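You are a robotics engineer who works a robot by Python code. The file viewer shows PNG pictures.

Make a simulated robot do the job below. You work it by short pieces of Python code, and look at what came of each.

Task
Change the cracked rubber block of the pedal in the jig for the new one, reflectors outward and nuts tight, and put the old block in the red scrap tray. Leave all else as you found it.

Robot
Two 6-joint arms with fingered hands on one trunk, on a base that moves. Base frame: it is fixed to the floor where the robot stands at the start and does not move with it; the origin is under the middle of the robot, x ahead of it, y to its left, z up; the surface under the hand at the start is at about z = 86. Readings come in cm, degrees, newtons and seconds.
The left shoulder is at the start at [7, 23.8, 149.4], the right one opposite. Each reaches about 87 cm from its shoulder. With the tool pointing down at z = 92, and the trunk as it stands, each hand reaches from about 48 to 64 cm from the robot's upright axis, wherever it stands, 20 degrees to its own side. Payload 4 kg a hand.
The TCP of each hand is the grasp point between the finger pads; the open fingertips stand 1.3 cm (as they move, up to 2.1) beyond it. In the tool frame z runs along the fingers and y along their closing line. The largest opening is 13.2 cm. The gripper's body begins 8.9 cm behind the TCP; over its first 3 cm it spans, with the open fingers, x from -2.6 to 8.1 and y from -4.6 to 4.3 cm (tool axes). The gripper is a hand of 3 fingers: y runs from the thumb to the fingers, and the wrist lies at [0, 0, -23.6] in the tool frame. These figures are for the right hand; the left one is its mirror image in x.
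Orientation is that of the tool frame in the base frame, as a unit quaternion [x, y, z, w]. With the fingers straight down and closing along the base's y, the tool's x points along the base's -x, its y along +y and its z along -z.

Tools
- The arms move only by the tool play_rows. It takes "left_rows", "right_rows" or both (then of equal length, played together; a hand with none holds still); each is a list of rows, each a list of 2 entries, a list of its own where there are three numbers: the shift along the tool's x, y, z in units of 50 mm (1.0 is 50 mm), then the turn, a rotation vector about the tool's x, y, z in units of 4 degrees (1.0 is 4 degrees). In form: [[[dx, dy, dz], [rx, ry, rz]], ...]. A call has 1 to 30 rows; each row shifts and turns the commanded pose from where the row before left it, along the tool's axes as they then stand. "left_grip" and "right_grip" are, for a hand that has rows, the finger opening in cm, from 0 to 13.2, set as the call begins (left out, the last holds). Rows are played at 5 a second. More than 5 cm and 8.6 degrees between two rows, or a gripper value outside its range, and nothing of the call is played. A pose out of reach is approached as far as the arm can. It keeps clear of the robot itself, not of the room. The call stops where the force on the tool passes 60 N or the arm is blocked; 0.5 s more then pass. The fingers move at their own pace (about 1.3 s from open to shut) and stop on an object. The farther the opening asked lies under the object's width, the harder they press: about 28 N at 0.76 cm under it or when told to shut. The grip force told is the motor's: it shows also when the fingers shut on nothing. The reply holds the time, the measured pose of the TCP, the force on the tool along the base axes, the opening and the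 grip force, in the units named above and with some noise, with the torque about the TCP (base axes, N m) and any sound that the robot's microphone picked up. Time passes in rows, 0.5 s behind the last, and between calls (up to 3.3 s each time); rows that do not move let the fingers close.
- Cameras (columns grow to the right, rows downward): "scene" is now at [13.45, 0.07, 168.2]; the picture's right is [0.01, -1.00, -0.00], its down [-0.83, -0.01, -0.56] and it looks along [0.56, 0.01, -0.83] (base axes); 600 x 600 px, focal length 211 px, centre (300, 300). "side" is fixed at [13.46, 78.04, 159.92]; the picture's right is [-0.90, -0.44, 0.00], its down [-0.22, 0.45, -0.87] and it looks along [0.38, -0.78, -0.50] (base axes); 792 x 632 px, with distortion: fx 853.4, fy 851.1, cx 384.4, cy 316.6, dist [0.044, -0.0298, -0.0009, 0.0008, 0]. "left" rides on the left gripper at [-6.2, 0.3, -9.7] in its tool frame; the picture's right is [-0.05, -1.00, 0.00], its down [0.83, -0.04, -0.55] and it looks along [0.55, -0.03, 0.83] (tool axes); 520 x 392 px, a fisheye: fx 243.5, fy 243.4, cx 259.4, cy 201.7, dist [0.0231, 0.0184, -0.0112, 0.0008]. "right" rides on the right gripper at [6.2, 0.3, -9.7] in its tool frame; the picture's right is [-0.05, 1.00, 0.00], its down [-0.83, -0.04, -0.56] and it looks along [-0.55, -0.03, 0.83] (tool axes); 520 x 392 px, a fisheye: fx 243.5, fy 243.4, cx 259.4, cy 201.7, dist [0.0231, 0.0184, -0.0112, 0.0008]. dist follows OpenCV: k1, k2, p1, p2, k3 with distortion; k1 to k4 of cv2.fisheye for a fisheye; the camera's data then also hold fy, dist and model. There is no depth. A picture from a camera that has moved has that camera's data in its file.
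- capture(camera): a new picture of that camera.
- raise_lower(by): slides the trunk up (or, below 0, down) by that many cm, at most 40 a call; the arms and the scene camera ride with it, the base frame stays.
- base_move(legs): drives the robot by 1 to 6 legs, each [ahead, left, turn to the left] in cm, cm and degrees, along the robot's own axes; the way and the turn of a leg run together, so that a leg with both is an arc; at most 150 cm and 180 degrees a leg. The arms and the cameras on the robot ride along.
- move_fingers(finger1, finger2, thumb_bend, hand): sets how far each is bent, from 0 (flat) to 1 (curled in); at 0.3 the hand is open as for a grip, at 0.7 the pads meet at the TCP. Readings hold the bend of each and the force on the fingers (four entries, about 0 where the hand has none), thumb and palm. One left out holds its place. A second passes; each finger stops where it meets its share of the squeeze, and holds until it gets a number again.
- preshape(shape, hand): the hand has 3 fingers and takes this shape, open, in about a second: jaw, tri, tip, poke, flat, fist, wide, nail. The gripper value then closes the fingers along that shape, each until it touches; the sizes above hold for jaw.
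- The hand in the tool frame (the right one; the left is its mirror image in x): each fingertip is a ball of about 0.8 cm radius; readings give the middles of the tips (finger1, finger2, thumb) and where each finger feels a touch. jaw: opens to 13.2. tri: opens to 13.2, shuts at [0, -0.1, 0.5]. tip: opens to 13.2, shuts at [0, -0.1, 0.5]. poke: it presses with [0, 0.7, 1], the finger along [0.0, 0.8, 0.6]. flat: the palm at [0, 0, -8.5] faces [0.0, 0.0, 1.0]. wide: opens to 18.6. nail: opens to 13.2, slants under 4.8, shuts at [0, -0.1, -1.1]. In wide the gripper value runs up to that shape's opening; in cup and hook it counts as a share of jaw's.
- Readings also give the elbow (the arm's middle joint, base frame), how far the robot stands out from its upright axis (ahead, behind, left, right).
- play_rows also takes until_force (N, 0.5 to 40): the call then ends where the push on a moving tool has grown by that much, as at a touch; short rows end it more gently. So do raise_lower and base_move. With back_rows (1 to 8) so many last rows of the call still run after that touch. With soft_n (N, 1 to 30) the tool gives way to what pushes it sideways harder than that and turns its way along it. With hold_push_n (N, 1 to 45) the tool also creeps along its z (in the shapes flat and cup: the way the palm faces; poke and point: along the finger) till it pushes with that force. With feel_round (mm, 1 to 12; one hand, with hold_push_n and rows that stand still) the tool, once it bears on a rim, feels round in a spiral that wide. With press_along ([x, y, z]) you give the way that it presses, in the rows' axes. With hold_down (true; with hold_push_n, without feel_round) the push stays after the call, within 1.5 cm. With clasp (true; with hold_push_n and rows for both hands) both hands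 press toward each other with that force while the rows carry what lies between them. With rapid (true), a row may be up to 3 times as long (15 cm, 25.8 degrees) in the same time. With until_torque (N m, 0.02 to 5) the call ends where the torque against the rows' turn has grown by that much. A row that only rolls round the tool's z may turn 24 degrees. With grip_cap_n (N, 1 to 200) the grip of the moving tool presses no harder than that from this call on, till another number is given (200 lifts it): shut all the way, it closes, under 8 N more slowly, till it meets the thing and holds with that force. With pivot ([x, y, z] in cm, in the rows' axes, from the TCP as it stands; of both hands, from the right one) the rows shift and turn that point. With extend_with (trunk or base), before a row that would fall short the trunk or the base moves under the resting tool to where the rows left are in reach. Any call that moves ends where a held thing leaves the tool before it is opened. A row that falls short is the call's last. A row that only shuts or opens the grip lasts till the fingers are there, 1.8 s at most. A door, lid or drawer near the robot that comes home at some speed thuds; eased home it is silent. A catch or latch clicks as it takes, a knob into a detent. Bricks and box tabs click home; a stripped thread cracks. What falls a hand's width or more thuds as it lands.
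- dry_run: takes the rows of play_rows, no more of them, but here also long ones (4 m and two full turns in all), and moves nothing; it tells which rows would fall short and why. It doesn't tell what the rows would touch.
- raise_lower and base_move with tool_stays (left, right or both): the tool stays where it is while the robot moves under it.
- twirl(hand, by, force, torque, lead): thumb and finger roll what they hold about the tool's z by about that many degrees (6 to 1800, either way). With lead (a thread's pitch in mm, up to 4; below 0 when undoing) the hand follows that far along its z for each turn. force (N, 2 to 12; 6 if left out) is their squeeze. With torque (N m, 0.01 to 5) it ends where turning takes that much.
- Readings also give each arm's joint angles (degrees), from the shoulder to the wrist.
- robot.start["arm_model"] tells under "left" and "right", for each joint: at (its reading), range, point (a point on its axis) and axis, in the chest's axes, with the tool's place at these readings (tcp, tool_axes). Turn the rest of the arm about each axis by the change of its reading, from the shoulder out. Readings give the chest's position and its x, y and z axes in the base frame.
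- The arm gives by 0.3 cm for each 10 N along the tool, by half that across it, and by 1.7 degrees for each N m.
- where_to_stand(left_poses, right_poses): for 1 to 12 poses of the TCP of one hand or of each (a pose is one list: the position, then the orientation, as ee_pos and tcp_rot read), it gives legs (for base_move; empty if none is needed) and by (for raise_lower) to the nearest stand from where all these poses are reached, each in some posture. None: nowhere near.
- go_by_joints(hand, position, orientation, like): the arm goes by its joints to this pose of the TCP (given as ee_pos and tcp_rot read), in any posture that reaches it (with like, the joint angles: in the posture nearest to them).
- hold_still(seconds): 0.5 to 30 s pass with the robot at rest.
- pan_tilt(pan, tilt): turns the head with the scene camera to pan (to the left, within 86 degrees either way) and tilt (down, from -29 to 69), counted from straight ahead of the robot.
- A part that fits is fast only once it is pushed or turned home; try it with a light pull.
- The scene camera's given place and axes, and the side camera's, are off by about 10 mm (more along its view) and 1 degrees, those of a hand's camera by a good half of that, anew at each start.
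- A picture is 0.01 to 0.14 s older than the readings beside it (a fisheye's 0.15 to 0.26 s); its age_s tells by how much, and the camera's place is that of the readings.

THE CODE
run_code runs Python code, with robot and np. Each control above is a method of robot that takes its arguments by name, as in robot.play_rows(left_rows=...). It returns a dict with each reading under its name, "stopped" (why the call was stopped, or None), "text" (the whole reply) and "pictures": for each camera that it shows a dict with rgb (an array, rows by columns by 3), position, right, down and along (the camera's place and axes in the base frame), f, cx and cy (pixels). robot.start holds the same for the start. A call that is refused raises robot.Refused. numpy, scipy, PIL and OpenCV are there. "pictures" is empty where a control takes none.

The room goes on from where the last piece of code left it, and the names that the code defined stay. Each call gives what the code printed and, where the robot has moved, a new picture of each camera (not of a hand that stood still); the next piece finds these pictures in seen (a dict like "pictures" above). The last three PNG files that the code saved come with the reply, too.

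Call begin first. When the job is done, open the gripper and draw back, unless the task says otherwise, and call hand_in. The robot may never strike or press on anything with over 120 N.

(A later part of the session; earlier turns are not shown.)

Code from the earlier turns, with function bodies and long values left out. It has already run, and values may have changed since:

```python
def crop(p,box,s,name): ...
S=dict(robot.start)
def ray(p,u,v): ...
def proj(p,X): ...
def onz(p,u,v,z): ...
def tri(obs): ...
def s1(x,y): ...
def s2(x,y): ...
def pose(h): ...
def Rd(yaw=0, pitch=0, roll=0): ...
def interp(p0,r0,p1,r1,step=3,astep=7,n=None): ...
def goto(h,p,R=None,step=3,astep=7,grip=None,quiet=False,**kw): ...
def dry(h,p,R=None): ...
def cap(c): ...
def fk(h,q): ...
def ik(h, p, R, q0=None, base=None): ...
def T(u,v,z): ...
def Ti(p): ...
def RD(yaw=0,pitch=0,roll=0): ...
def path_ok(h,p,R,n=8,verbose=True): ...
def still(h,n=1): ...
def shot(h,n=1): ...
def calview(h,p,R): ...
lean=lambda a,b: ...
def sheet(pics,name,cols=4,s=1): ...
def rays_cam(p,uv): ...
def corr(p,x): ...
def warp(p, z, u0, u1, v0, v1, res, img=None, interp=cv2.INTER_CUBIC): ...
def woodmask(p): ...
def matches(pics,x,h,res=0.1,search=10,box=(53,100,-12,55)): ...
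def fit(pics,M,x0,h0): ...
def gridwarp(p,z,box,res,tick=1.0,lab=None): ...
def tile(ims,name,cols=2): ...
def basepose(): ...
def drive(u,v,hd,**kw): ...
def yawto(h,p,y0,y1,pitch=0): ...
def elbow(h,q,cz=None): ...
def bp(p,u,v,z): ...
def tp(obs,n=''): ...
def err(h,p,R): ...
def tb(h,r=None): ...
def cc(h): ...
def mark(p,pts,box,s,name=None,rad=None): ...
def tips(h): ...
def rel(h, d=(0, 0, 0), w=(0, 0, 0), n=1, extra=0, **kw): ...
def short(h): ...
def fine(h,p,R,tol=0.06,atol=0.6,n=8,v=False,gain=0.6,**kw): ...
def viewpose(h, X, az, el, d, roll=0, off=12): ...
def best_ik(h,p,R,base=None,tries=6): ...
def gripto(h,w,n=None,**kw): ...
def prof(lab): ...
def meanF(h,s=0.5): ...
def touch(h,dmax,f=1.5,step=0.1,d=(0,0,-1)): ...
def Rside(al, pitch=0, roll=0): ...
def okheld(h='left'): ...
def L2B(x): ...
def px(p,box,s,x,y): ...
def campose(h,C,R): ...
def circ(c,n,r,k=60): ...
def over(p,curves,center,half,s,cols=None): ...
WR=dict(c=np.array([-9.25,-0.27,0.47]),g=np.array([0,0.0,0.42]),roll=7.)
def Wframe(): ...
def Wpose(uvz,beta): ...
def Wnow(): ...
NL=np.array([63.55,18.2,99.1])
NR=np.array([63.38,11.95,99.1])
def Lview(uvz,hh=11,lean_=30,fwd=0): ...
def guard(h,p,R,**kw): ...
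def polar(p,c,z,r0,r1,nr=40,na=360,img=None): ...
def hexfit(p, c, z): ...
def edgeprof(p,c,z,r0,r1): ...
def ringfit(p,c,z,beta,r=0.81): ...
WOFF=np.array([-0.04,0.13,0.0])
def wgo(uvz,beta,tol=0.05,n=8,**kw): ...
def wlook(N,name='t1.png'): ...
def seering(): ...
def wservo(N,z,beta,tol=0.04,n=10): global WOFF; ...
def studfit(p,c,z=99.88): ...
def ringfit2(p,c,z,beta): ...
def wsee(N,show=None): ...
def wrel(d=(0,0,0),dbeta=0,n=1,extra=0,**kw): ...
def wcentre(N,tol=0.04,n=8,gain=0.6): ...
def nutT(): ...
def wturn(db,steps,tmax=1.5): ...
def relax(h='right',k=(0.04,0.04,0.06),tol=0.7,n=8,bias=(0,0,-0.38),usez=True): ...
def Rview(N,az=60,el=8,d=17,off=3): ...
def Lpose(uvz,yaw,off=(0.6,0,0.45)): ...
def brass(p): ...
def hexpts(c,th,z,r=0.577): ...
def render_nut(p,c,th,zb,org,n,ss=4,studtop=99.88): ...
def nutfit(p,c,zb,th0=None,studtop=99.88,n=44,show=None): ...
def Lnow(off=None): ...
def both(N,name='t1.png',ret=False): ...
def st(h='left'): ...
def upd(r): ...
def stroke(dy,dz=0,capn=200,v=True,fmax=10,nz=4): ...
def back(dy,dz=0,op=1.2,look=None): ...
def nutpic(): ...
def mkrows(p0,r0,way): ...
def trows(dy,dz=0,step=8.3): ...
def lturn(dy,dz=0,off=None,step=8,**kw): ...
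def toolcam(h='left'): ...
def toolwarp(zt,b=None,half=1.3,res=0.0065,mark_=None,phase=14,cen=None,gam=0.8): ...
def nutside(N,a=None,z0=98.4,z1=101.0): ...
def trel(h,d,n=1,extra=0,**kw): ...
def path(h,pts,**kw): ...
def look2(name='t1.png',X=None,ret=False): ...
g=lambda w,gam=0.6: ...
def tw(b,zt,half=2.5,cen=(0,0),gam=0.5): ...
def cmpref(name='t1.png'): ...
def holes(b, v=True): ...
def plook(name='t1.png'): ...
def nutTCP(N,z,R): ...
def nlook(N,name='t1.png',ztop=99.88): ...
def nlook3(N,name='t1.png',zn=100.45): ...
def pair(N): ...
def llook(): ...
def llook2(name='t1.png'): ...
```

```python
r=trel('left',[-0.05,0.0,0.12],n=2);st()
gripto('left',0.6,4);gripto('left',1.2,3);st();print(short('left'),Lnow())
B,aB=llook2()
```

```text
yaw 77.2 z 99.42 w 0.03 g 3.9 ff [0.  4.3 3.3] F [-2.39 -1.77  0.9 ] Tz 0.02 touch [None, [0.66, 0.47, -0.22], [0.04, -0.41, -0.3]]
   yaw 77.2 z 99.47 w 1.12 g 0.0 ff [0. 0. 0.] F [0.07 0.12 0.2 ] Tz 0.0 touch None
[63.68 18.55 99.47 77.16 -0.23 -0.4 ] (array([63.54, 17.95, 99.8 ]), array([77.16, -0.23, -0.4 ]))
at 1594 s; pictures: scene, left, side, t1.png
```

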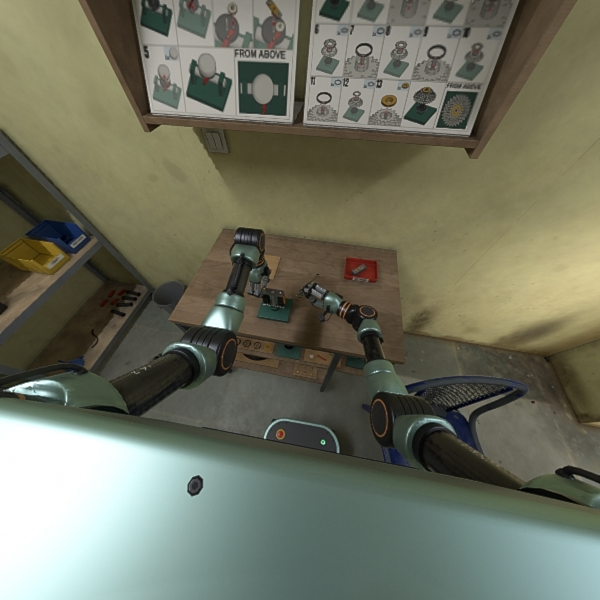

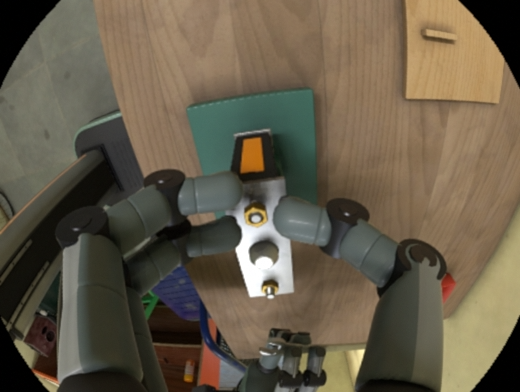

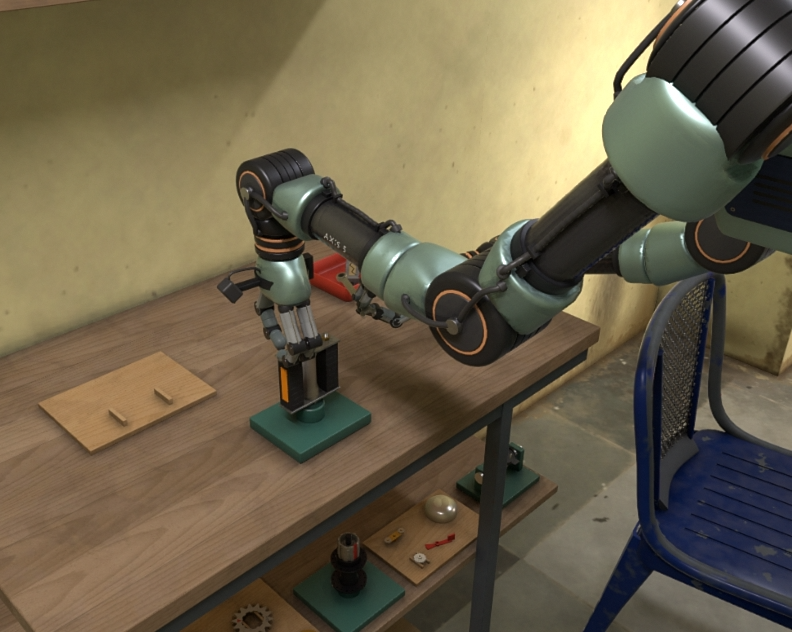

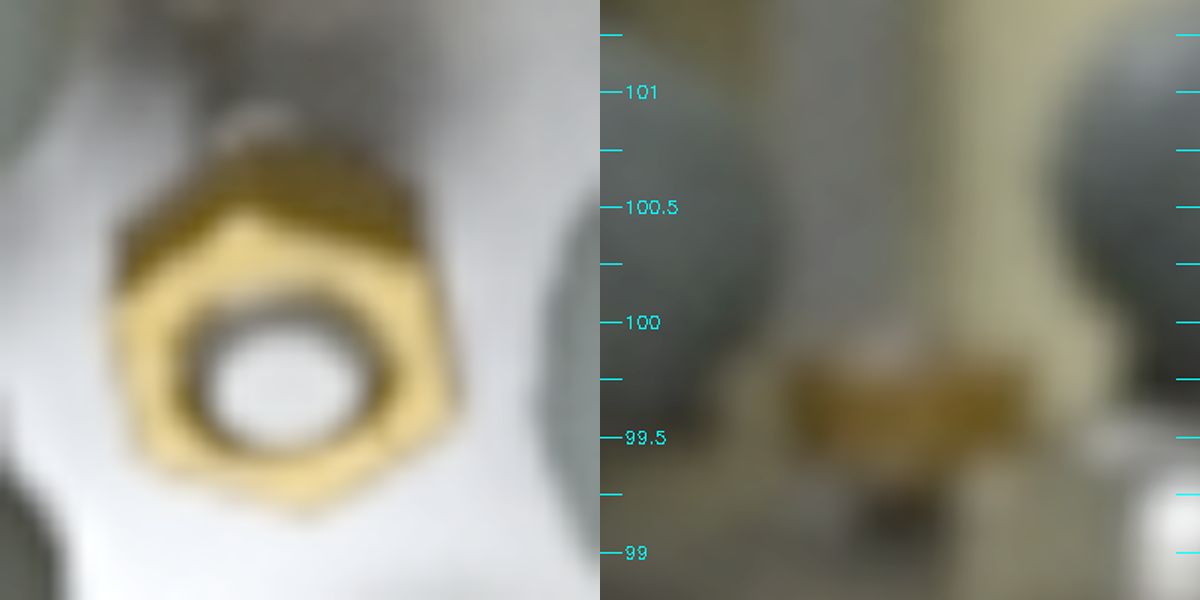

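```python
trel('left',[0,0.02,0.1],n=1)
ims=[]
for i in range(7):
    ok=stroke(-60,-0.04,capn=4.5,nz=7)
    ok2=back(60,0.02)
    if i%2==0 or not(ok and ok2):ims.append(pair(NL))
    if not(ok and ok2):print('bad',ok,ok2);break
print(Lnow())
tile(ims,'t1.png',4)
```

```text
yaw 17.1 z 99.34 w 0.13 g 4.5 ff [0.  4.4 3.7] F [-1.79 -0.65  0.9 ] Tz 0.01 touch [None, [0.68, 0.52, -0.3], [0.52, -0.51, -0.44]]
   yaw 17.0 z 99.3 w 0.17 g 4.8 ff [0.  3.8 3. ] F [-0.56  0.46  0.3 ] Tz 0.0 touch [None, [0.69, 0.49, -0.27], [0.53, -0.48, -0.32]]
   yaw 16.9 z 99.22 w 0.22 g 3.4 ff [0.  4.5 2.3] F [-1.25  2.02  1.  ] Tz -0.01 touch [None, [0.7, 0.5, -0.3], [0.54, -0.47, -0.38]]
   yaw 17.2 z 99.25 w 0.15 g 4.5 ff [0.  4.4 3. ] F [-2.44 -0.22  0.6 ] Tz 0.02 touch [None, [0.68, 0.5, -0.3], [0.42, -0.44, -0.27]]
   yaw 17.0 z 99.2 w 0.17 g 4.6 ff [0.  4.3 3.3] F [-1.54  0.58  0.2 ] Tz 0.02 touch [None, [0.72, 0.46, -0.3], [0.59, -0.51, -0.31]]
   yaw 17.2 z 99.26 w 0.18 g 4.4 ff [0.  4.1 3.4] F [-0.89  1.19  0.2 ] Tz 0.03 touch [None, [0.69, 0.54, -0.27], [0.52, -0.5, -0.25]]
   yaw 17.2 z 99.15 w 0.1 g 3.9 ff [0.  5.3 4.2] F [-3.97 -2.05  1.5 ] Tz 0.01 touch [None, [0.68, 0.56, -0.34], [0.39, -0.51, -0.34]]
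(array([63.53, 18.03, 99.5 ]), array([77.41, -0.12, -0.2 ]))
at 1640 s; pictures: scene, side, t1.png
```

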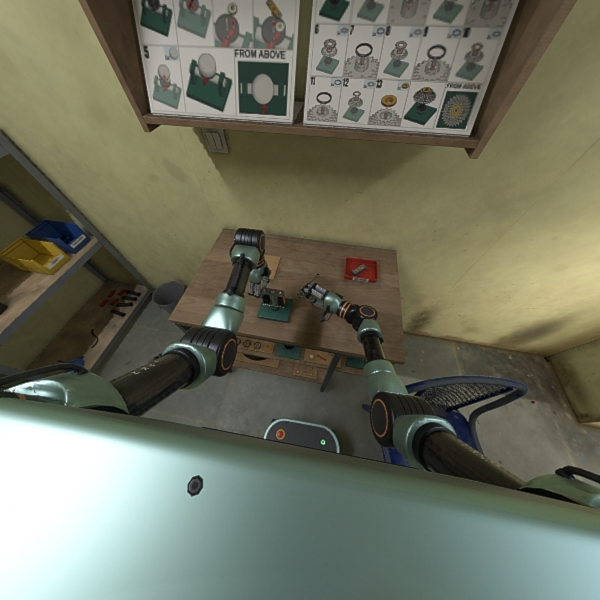

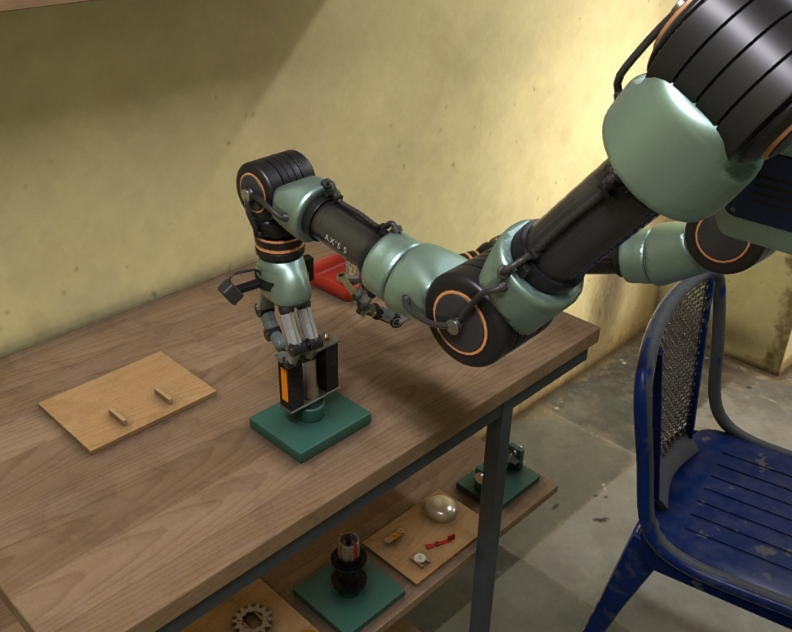

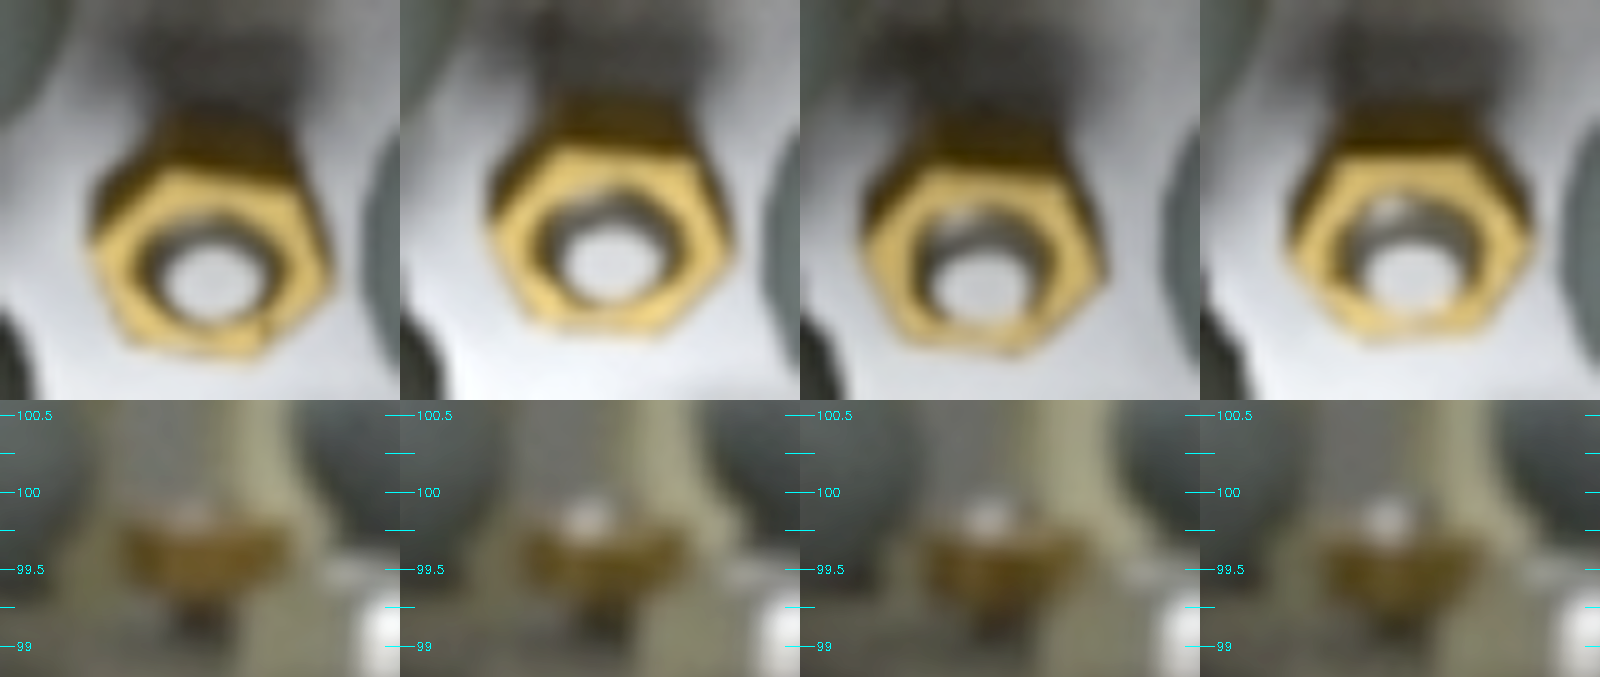

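```python
rel('left',[-0.03,0.02,0],n=1)
ims=[]
for i in range(24):
    capn=5 if i<5 else 200
    z=short('left')[2]
    ok=stroke(-60,-0.02 if i<9 else 0,capn=capn,nz=6 if capn<10 else 4)
    tz=S['left_wrist_torque'][2]
    ok2=back(60,0.005)
    if i%6==5 or not(ok and ok2) or tz>0.11:ims.append(pair(NL))
    if not(ok and ok2):print('bad',ok,ok2);break
    if tz>0.11:print('seat at',i);break
print(Lnow())
tile(ims,'t1.png',4)
```

```text
yaw 17.5 z 99.22 w 0.14 g 3.3 ff [0.1 4.2 3.4] F [-1.34 -0.41  1.4 ] Tz 0.0 touch [None, [0.7, 0.55, -0.28], [0.19, -0.49, -0.44]]
   yaw 17.3 z 99.16 w 0.16 g 5.1 ff [0.  5.6 3.7] F [-3.48 -1.27  0.6 ] Tz -0.03 touch [None, [0.72, 0.48, -0.3], [0.21, -0.47, -0.51]]
   yaw 17.3 z 99.25 w 0.18 g 5.4 ff [0.1 4.5 4.2] F [ 0.18 -0.57  0.1 ] Tz 0.01 touch [None, [0.7, 0.44, -0.28], [0.52, -0.55, -0.43]]
   yaw 17.2 z 99.09 w 0.25 g 4.7 ff [0.  3.1 3.4] F [-0.1  -0.03  0.7 ] Tz 0.01 touch [None, [0.73, 0.51, -0.37], [0.46, -0.46, -0.46]]
   yaw 17.0 z 99.14 w 0.16 g 4.7 ff [0.  5.  3.5] F [-2.44  1.14 -0.5 ] Tz 0.03 touch [None, [0.71, 0.51, -0.34], [0.51, -0.47, -0.25]]
   yaw 17.2 z 99.15 w 0.01 g 27.1 ff [ 0.1 18.6 25.2] F [ 0.4  -0.29  3.8 ] Tz 0.06 touch [None, [0.63, 0.6, -0.26], [0.3, -0.5, -0.55]]
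   yaw 17.2 z 99.0 w 0.0 g 28.3 ff [ 0.1 18.8 25.5] F [ 0.65 -1.79  3.5 ] Tz 0.05 touch [None, [0.68, 0.49, -0.21], [0.22, -0.46, -0.34]]
   yaw 17.3 z 99.06 w 0.0 g 27.8 ff [ 0.  19.  25.5] F [-0.27 -0.82  2.3 ] Tz 0.04 touch [None, [0.68, 0.63, -0.21], [0.28, -0.52, -0.51]]
   yaw 17.1 z 99.14 w 0.02 g 28.0 ff [ 0.  19.  25.4] F [-0.79 -1.18  2.9 ] Tz 0.03 touch [None, [0.67, 0.65, -0.24], [0.23, -0.43, -0.44]]
   yaw 17.5 z 99.1 w 0.02 g 27.9 ff [ 0.  18.3 24.4] F [-1.05 -0.32  2.2 ] Tz -0.01 touch [None, [0.68, 0.61, -0.26], [0.32, -0.59, -0.49]]
   yaw 17.2 z 98.97 w 0.03 g 28.0 ff [ 0.  18.2 23.9] F [-0.61 -1.44  3.5 ] Tz 0.01 touch [None, [0.68, 0.63, -0.29], [0.26, -0.54, -0.34]]
   yaw 17.0 z 99.0 w 0.0 g 27.6 ff [ 0.1 18.9 24. ] F [-0.74 -0.65  2.4 ] Tz 0.01 touch [None, [0.67, 0.59, -0.22], [0.32, -0.6, -0.35]]
   yaw 17.3 z 99.06 w 0.02 g 28.2 ff [ 0.  18.4 26. ] F [-1.73 -2.2   2.5 ] Tz -0.01 touch [None, [0.69, 0.56, -0.18], [0.21, -0.44, -0.42]]
   yaw 17.1 z 99.02 w 0.0 g 27.7 ff [ 0.1 18.7 24.7] F [-0.06 -1.17  1.2 ] Tz 0.03 touch [None, [0.67, 0.62, -0.15], [0.26, -0.56, -0.43]]
   yaw 17.6 z 99.23 w 0.0 g 27.8 ff [ 0.  20.5 26.1] F [-0.18  0.26  5.  ] Tz 0.02 touch [None, [0.69, 0.66, -0.16], [0.33, -0.47, -0.38]]
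   yaw 17.1 z 99.18 w 0.02 g 28.4 ff [ 0.  18.6 24.6] F [-0.86 -0.26  2.9 ] Tz 0.02 touch [None, [0.66, 0.58, -0.21], [0.27, -0.54, -0.49]]
   yaw 17.1 z 99.16 w 0.0 g 27.6 ff [ 0.  20.2 27.9] F [-1.34 -3.13  3.  ] Tz 0.07 touch [None, [0.69, 0.57, -0.2], [0.27, -0.5, -0.49]]
   yaw 17.3 z 98.97 w 0.0 g 28.2 ff [ 0.  22.4 28.8] F [ 1.56 -0.99  0.8 ] Tz 0.16 touch [None, [0.67, 0.56, -0.24], [0.32, -0.51, -0.39]]
seat at 17
(array([63.48, 17.95, 99.34]), array([77.41, -0.12, -0.2 ]))
at 1754 s; pictures: scene, side, t1.png
```

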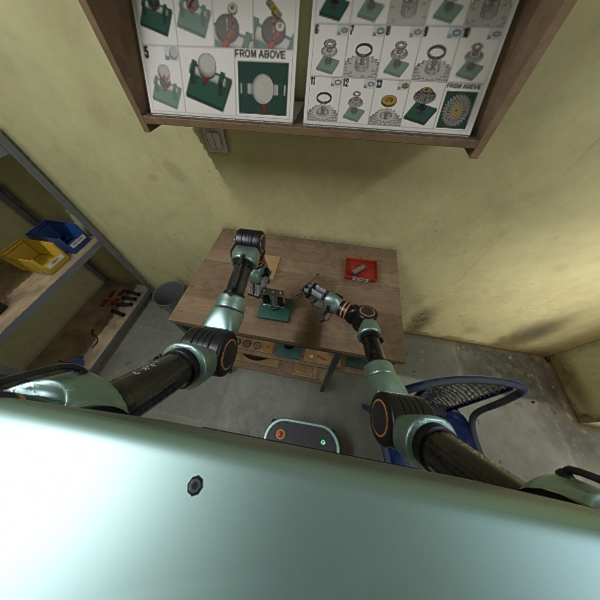

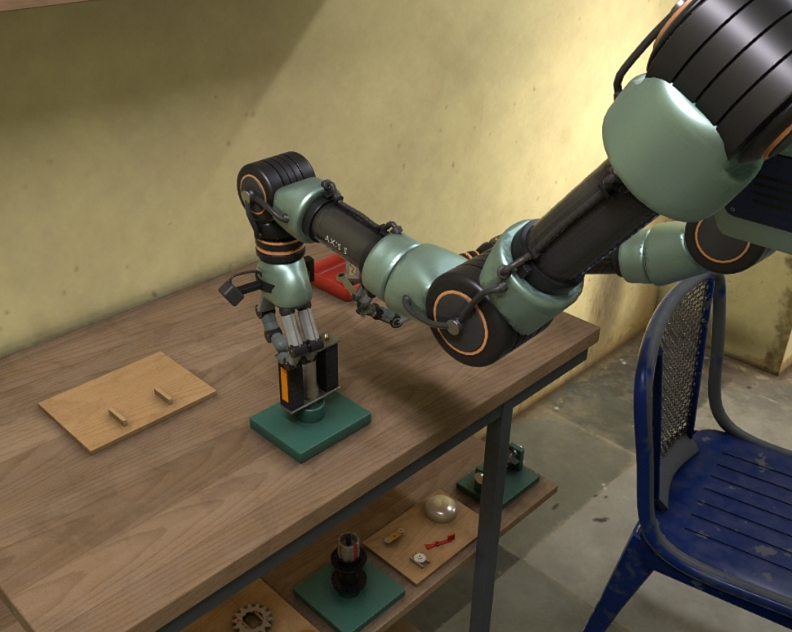

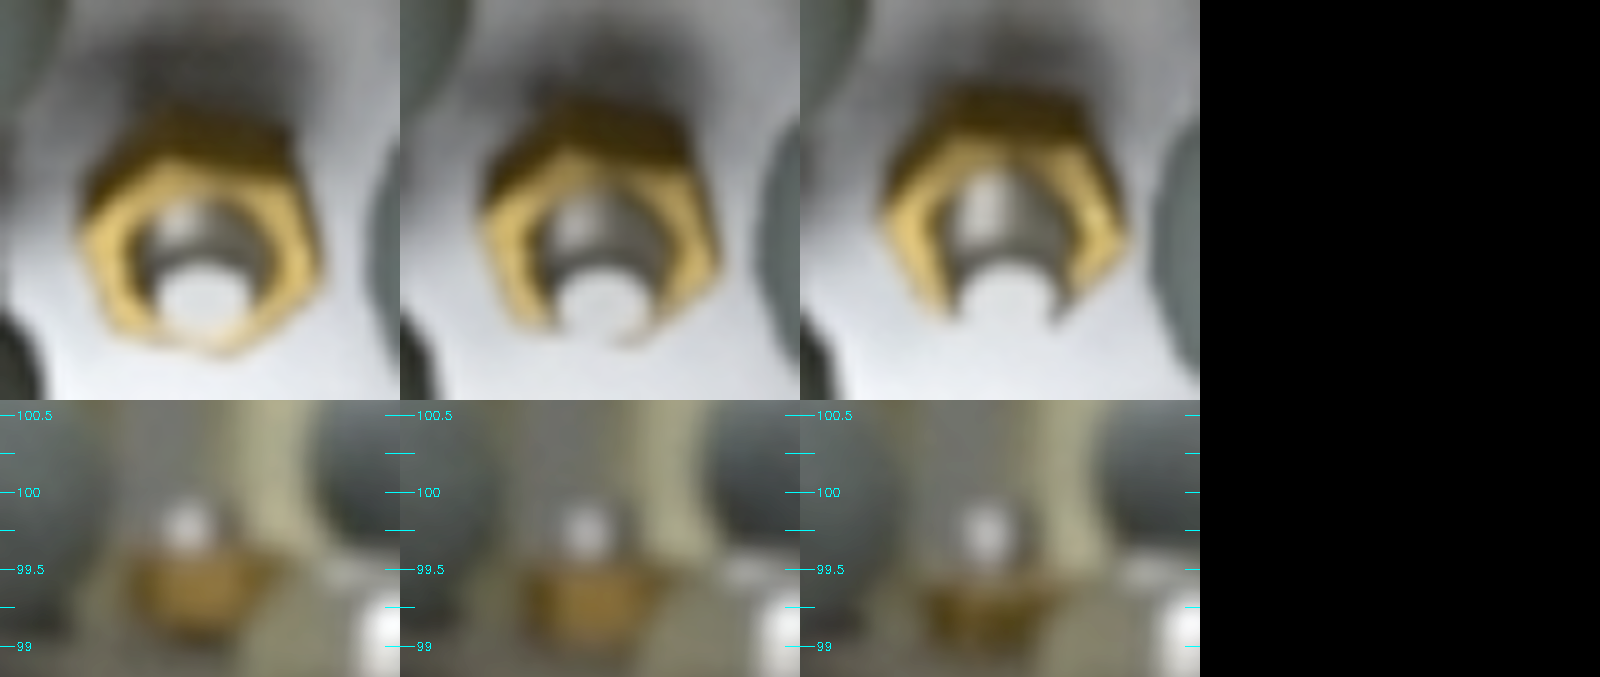

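```python
gripto('left',1.6,3,grip_cap_n=200)
rel('left',[0,0,3],n=4,until_force=3)
rel('left',[0,5,3],n=3)
print(WR);st('right')
```

```text
{'c': array([-9.27, -0.5 ,  0.47]), 'g': array([0.  , 0.  , 0.42]), 'roll': 7.0}
   yaw -27.1 z 100.42 w 0.09 g 27.8 ff [13.  12.3 25.7] F [-0.45 -0.24 -0.9 ] Tz -0.01 touch [[1.12, 0.1, 0.39], [-1.06, 0.09, 0.43], [-0.02, -0.2, 0.35]]
at 1757 s; pictures: scene, left, side
```

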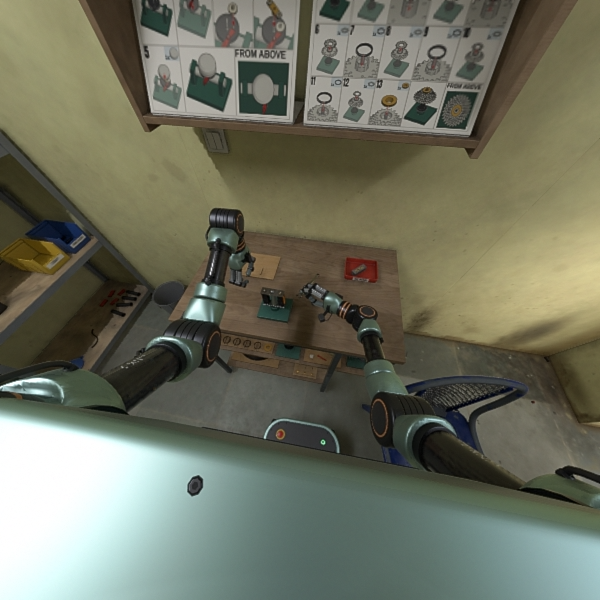

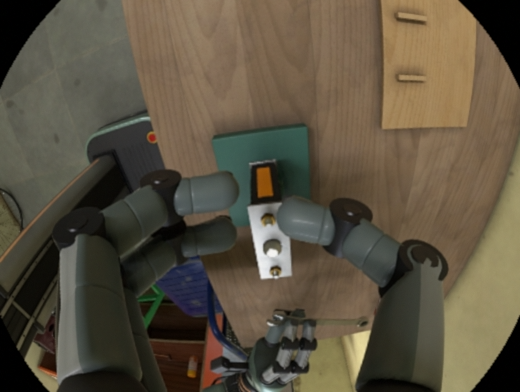

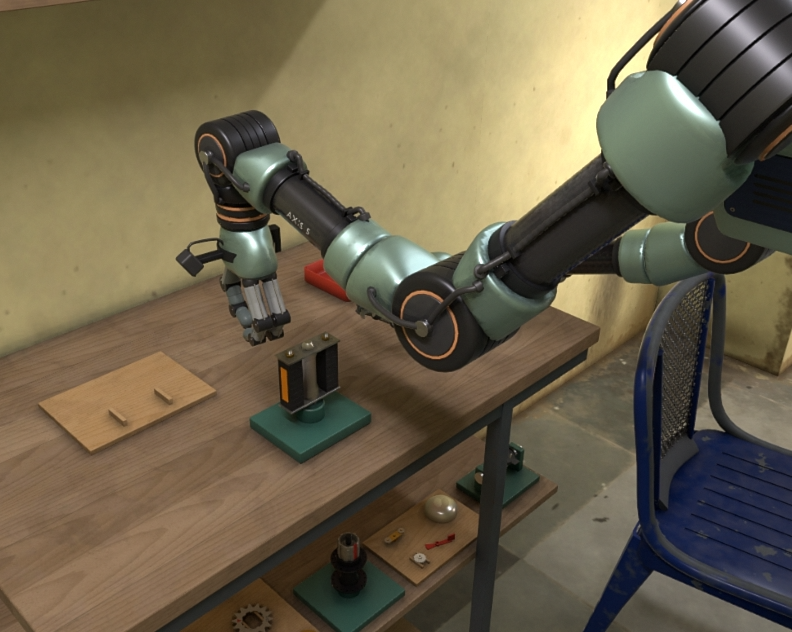

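```python
Rr=pose('right')[1]
guard('right',T(60,-9,107),Rr,quiet=True)
path('left',[(T(60,28,108),RD(0),3),(T(60,28,108),RD(-90),3),(T(58,24,108),RD(-175),3)])
drive(10,8,0)
r=upd(robot.raise_lower(by=float(143.5-S['chest position'][2])));print(r['stopped'],S['chest position'])
print(short('left'),short('right'))
pv,Rv=Lview(NR,11,30,5);print(Ti(pv),path_ok('left',pv,Rv))
guard('left',pv+[0,0,3],Rv,quiet=True);guard('left',pv,Rv,quiet=True)
upd(robot.hold_still(seconds=.6));b=cc('left')
for N in (NR,NL):print(hexfit(b,N,99.48),studfit(b,N,100.0))
tile([gridwarp(b,99.48,(61,66,9.5,20.5),0.0125,tick=.5)],'t1.png',1)
```

```text
left t 1766.3 uvz [ 61.14  26.7  107.03] ypr [22.5   0.34 -0.02] F [-0.15  0.48  0.6 ] T [-0.03 -0.01  0.  ] w 1.46 g 0.1 ff [0.0, 0.0, 0.1, 0.0, 0.0, 0.0]
  >> left hand out of reach, approached as far as the arm can: row 9 (row 9: joint 5 at its end (1 is at the shoulder); short by 0.5 cm and 3.0 degrees)
  >> right_touch: [[1.2, 0.02, 0.47], [-1.05, 0.12, 0.41], [-0.08, -0.18, 0.36]]
base [9.87 8.04 0.  ] None chest [12.12, 4.63, 145.39]
None [11.83, 4.54, 143.54]
[ 65.43  37.73 105.23  22.73   0.46  -0.02] [ 64.31   1.93 105.01 -26.97  -0.46  82.04]
ik [ 44.81  -9.77   0.     2.   106.32 -36.3  172.  ] 21.42
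[ 70.35   7.34 102.12] 21.419215693379975
not reachable
not reachable
(array([63.14, 11.87]), np.float64(-21.9), np.float64(0.008), np.float64(0.537)) (array([63.76, 11.97]), 13.7)
(array([63.5 , 18.14]), np.float64(2.1), np.float64(0.002), np.float64(0.587)) (array([63.34, 17.83]), 1.7)
at 1770 s; pictures: scene, right, left, side, t1.png
```

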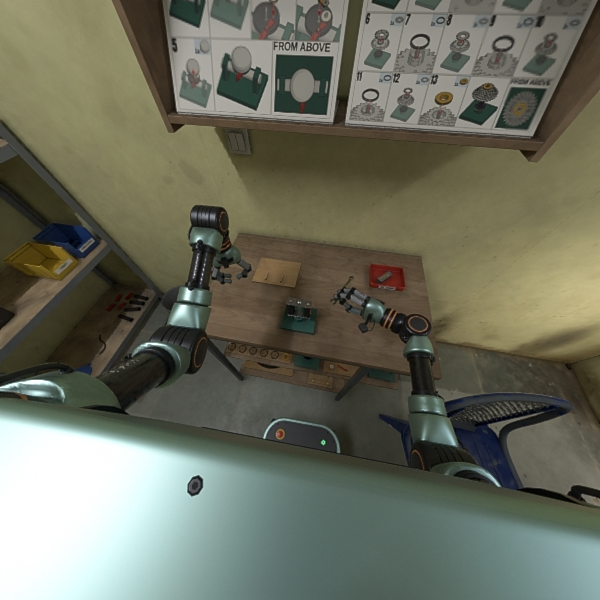

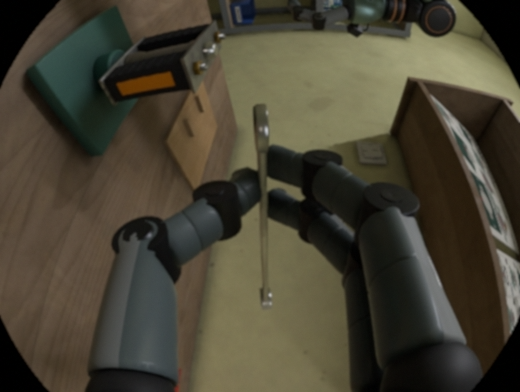

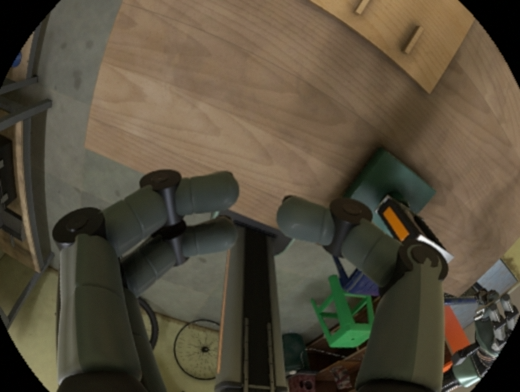

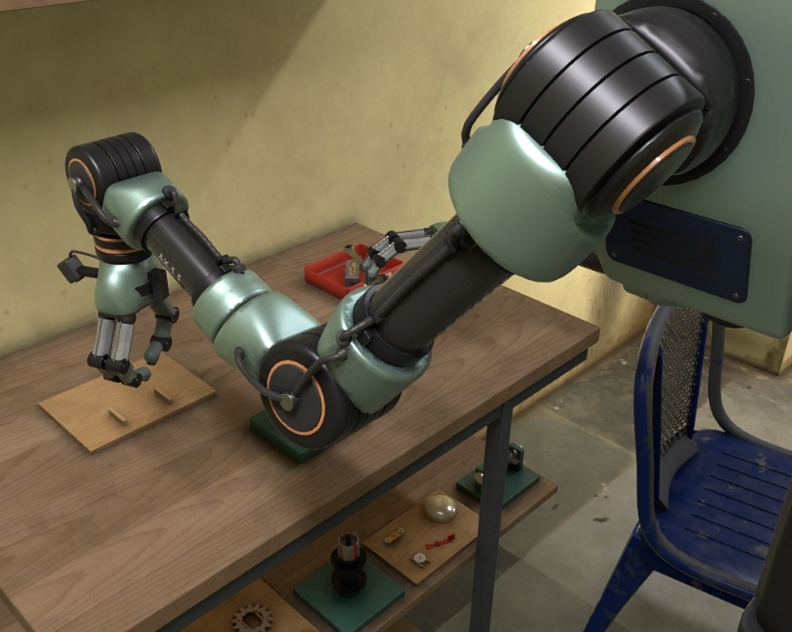

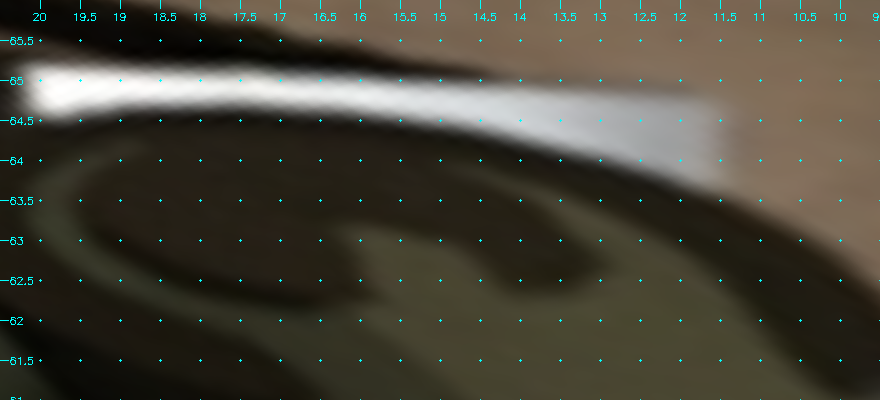

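```python
P_=T(67,36,102)
for yw in [0,-90,-180]:print(ik('left',P_,RD(yw),[30,5,0,70,5,-100,90+yw]))
r=path('left',[(P_,RD(10),2),(P_,RD(-85),3),(P_,RD(-180),3)])
print(short('left'),S['left_joint angles'])
pv,Rv=Lview(NR,11,30,5);print(Ti(pv),path_ok('left',pv,Rv))
print(path_ok('left',T(71,28,103.5),Rv))
```

```text
(array([  32.32,    5.99,    0.  ,   76.46,    5.33, -108.87,   88.57]), np.float64(1.481633419545984e-14))
(array([  32.31,    6.  ,    0.  ,   76.48,    5.33, -108.88,   -1.43]), np.float64(1.931941536110007e-14))
(array([  32.31,    6.01,    0.  ,   76.48,    5.34, -108.88,  -91.43]), np.float64(1.717035539994789e-14))
[ 67.04  35.98 101.88 179.75   0.11   0.02] [31.6, 6.1, 0.0, 77.9, 5.6, -109.5, -91.6]
ik [ 35.94 -14.62   0.    62.78  17.22 -90.53 -81.98] 0.0
[ 70.35   7.34 102.12] 3.087857488469225e-10
ik [ 36.62   9.93   0.    65.44  38.77 -98.43 -89.84] 0.0
1.2986823475329828e-13
at 1776 s; pictures: scene, left, side
```

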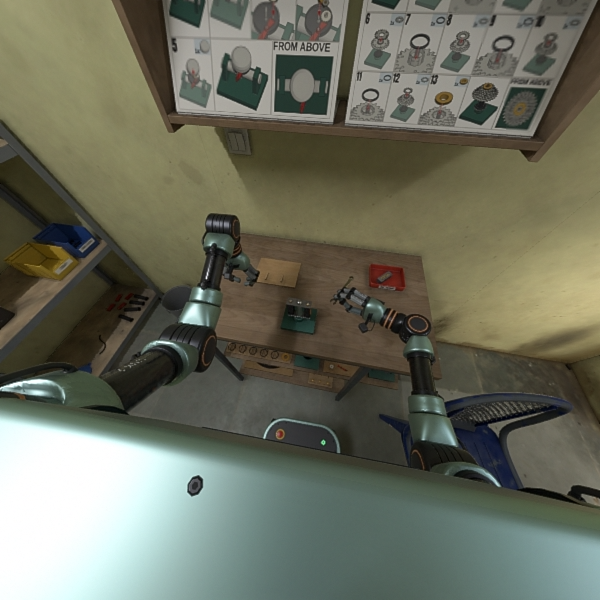

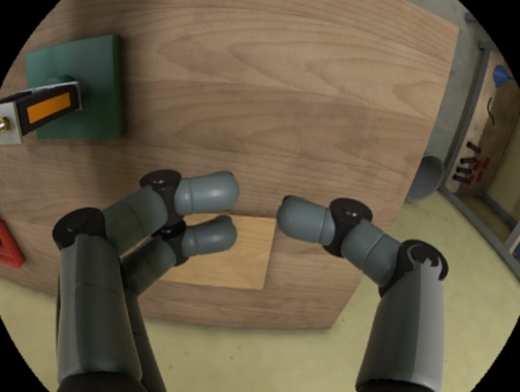

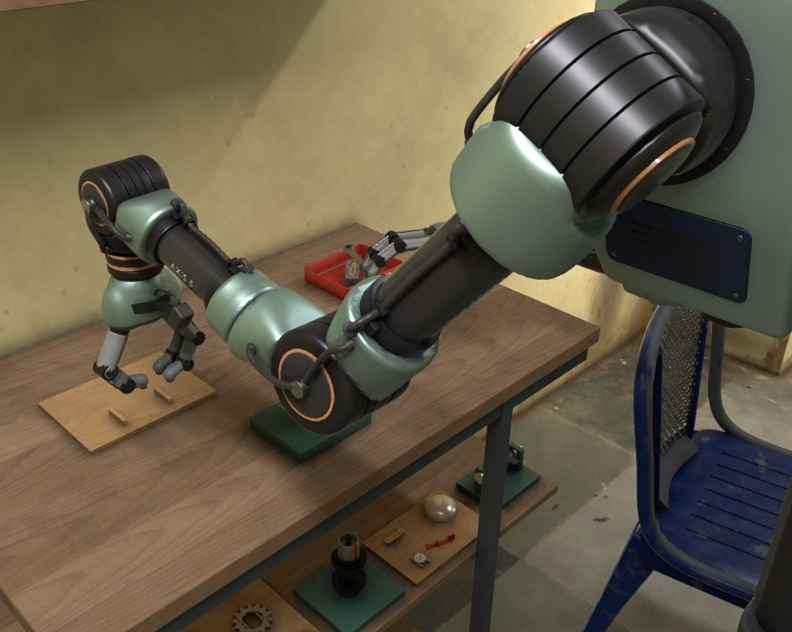

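```python
print(Wnow(),WOFF)
pw,Rw=Wpose([NR[0]-2,NR[1]-5,104],185)
print(Ti(pw),path_ok('right',pw,Rw))
guard('right',pw,Rw,quiet=True)
print(Wnow(),S['right_joint angles'])
pv,Rv=Lview([NR[0],NR[1]+1.0,NR[2]],11,30,5)
guard('left',T(71,28,103.5),Rv,quiet=True);guard('left',pv,Rv,quiet=True)
print(short('left'),S['left_joint angles'])
upd(robot.hold_still(seconds=.6));b=cc('left')
for N in (NR,NL):print(hexfit(b,N,99.48),studfit(b,N,100.0))
tile([gridwarp(b,99.48,(61,66,9.5,20.5),0.0125,tick=.5)],'t1.png',1)
```

```text
(array([ 72.78,  -1.84, 104.21]), array([152.9 ,  -3.71,  15.05])) [-0.03  0.19  0.  ]
ik [   9.01    2.04    0.     65.34   97.41  -97.29 -107.99] 0.0
[ 52.22   5.71 103.95] 1.3368830401588733e-10
(array([ 61.58,   6.8 , 104.04]), array([184.97,  -0.07,  -0.15])) [8.3, 2.1, 0.0, 66.6, 97.7, -97.1, -107.5]
[ 70.43   8.49 102.08 179.86  -5.02  30.24] [34.7, -13.4, 0.0, 65.5, 18.5, -92.0, -82.6]
(array([63.2 , 11.99]), np.float64(8.6), np.float64(0.021), np.float64(0.602)) (array([63.23, 12.18]), 33.1)
(array([63.48, 18.  ]), np.float64(23.3), np.float64(0.013), np.float64(0.437)) (array([63.36, 17.79]), 36.4)
at 1795 s; pictures: scene, right, left, side, t1.png
```

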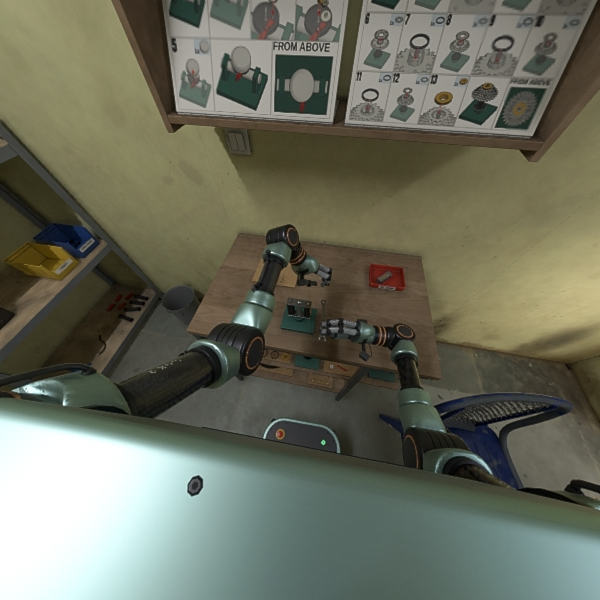

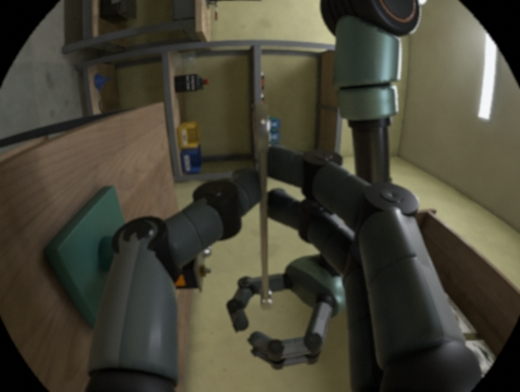

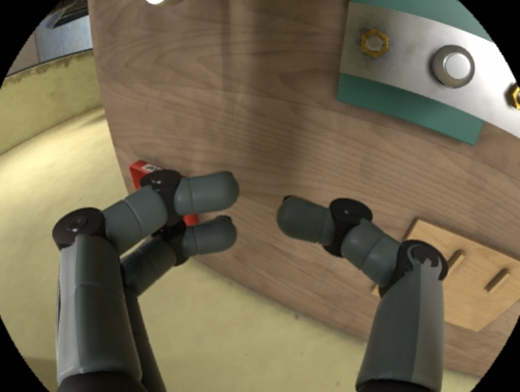

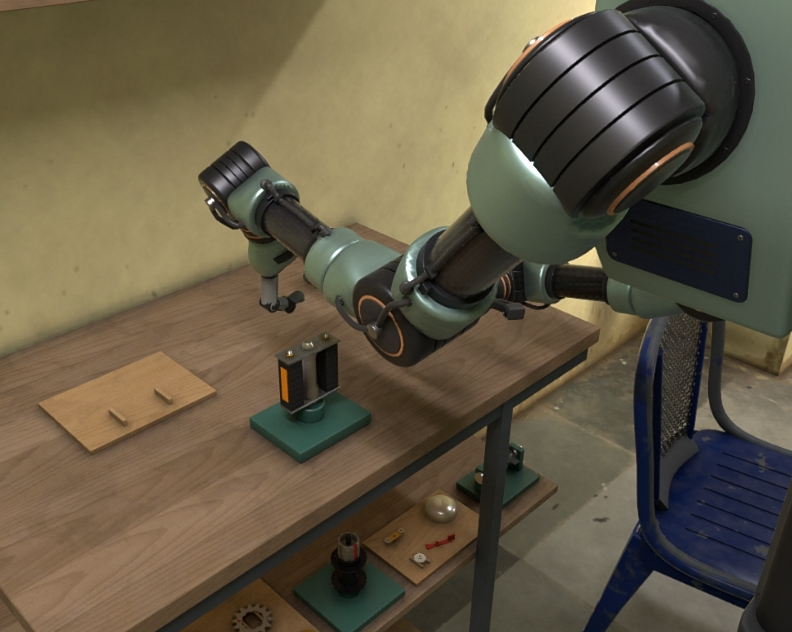

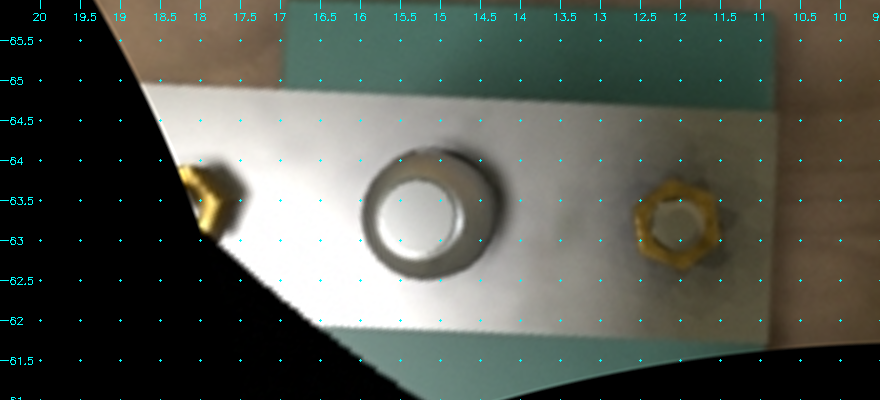

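```python
NRc=np.array([63.2,12.03,99.25])
wgo([NRc[0],NRc[1],101.5],187.5,tol=0.15)
wgo([NRc[0],NRc[1],100.5],187.5,tol=0.08)
ims=[];d,F=wsee(NRc,ims)
ims.append(g(gridwarp(b,99.48,(NRc[0]-1.3,NRc[0]+1.3,NRc[1]-1.3,NRc[1]+1.3),0.0065,0.5),.7))
tile([g(np.ascontiguousarray(i),.8) for i in ims],'t1.png',3)
```

```text
ring [ 63.19  11.95 101.49] [187.48   0.19   0.24] tries 0
ring [ 63.13  12.01 100.52] [187.49   0.02   0.  ] tries 6
  ring [ 63.17  11.81 100.52] [187.49   0.02   0.  ] stud-ring [0.1  0.07] q (np.float64(0.848), 0.006) 7.9 F [ 0.12 -0.13 -0.38] T [-0.   -0.02  0.01] ff [13.0, 12.5]
at 1803 s; pictures: scene, right, side, t1.png
```

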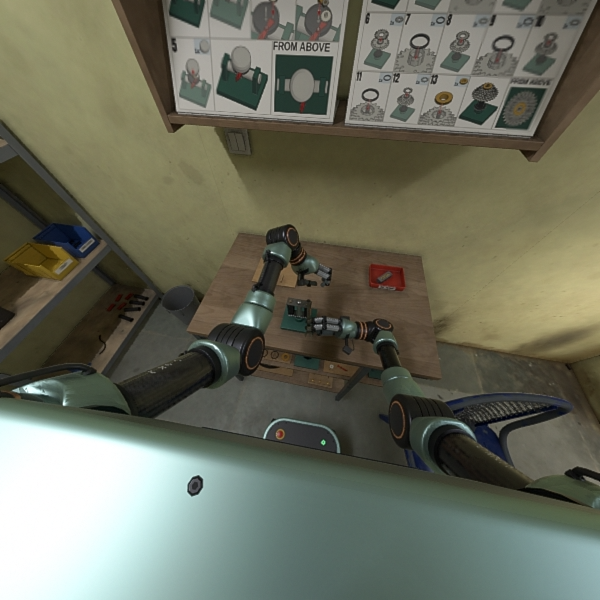

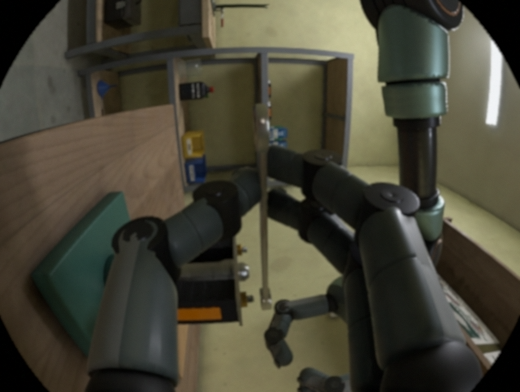

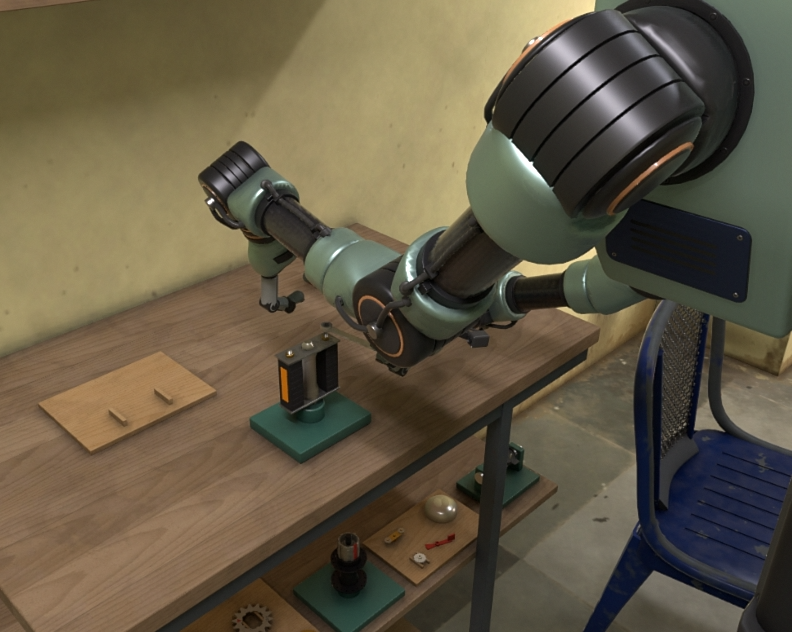

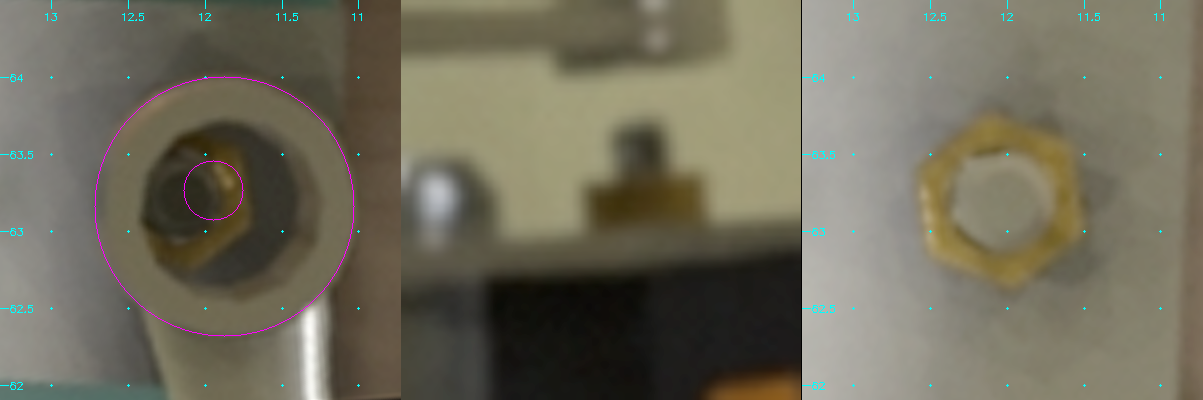

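```python
wrel((0.06,0.15,-0.3),n=2)
wrel((0,0,-0.55),n=4,until_force=2)
def wpic(N,zr,name='t1.png'):
    upd(robot.hold_still(seconds=.6));b=cc('left');a=cc('right');c,e=Wnow()
    print('ring',c,e,'F',Ti(S['right_mean force']),'T',Ti(S['right_wrist_torque']),'cam',Ti(b['position']))
    w=g(gridwarp(b,zr,(N[0]-1.3,N[0]+1.3,N[1]-1.3,N[1]+1.3),0.0045,0.25),.6)
    tile([w,g(np.ascontiguousarray(np.rot90(over(a,[],T(N[0],N[1],99.6),24,12))),.8)],name,2);return b,a
b,a=wpic(NRc,99.6)
```

```text
ring [63.29 11.82 99.7 ] [187.49   0.02   0.  ] F [-0.19 -0.09 -0.07] T [0.   0.02 0.03] cam [ 63.44  12.92 109.79]
at 1805 s; pictures: scene, right, side, t1.png
```

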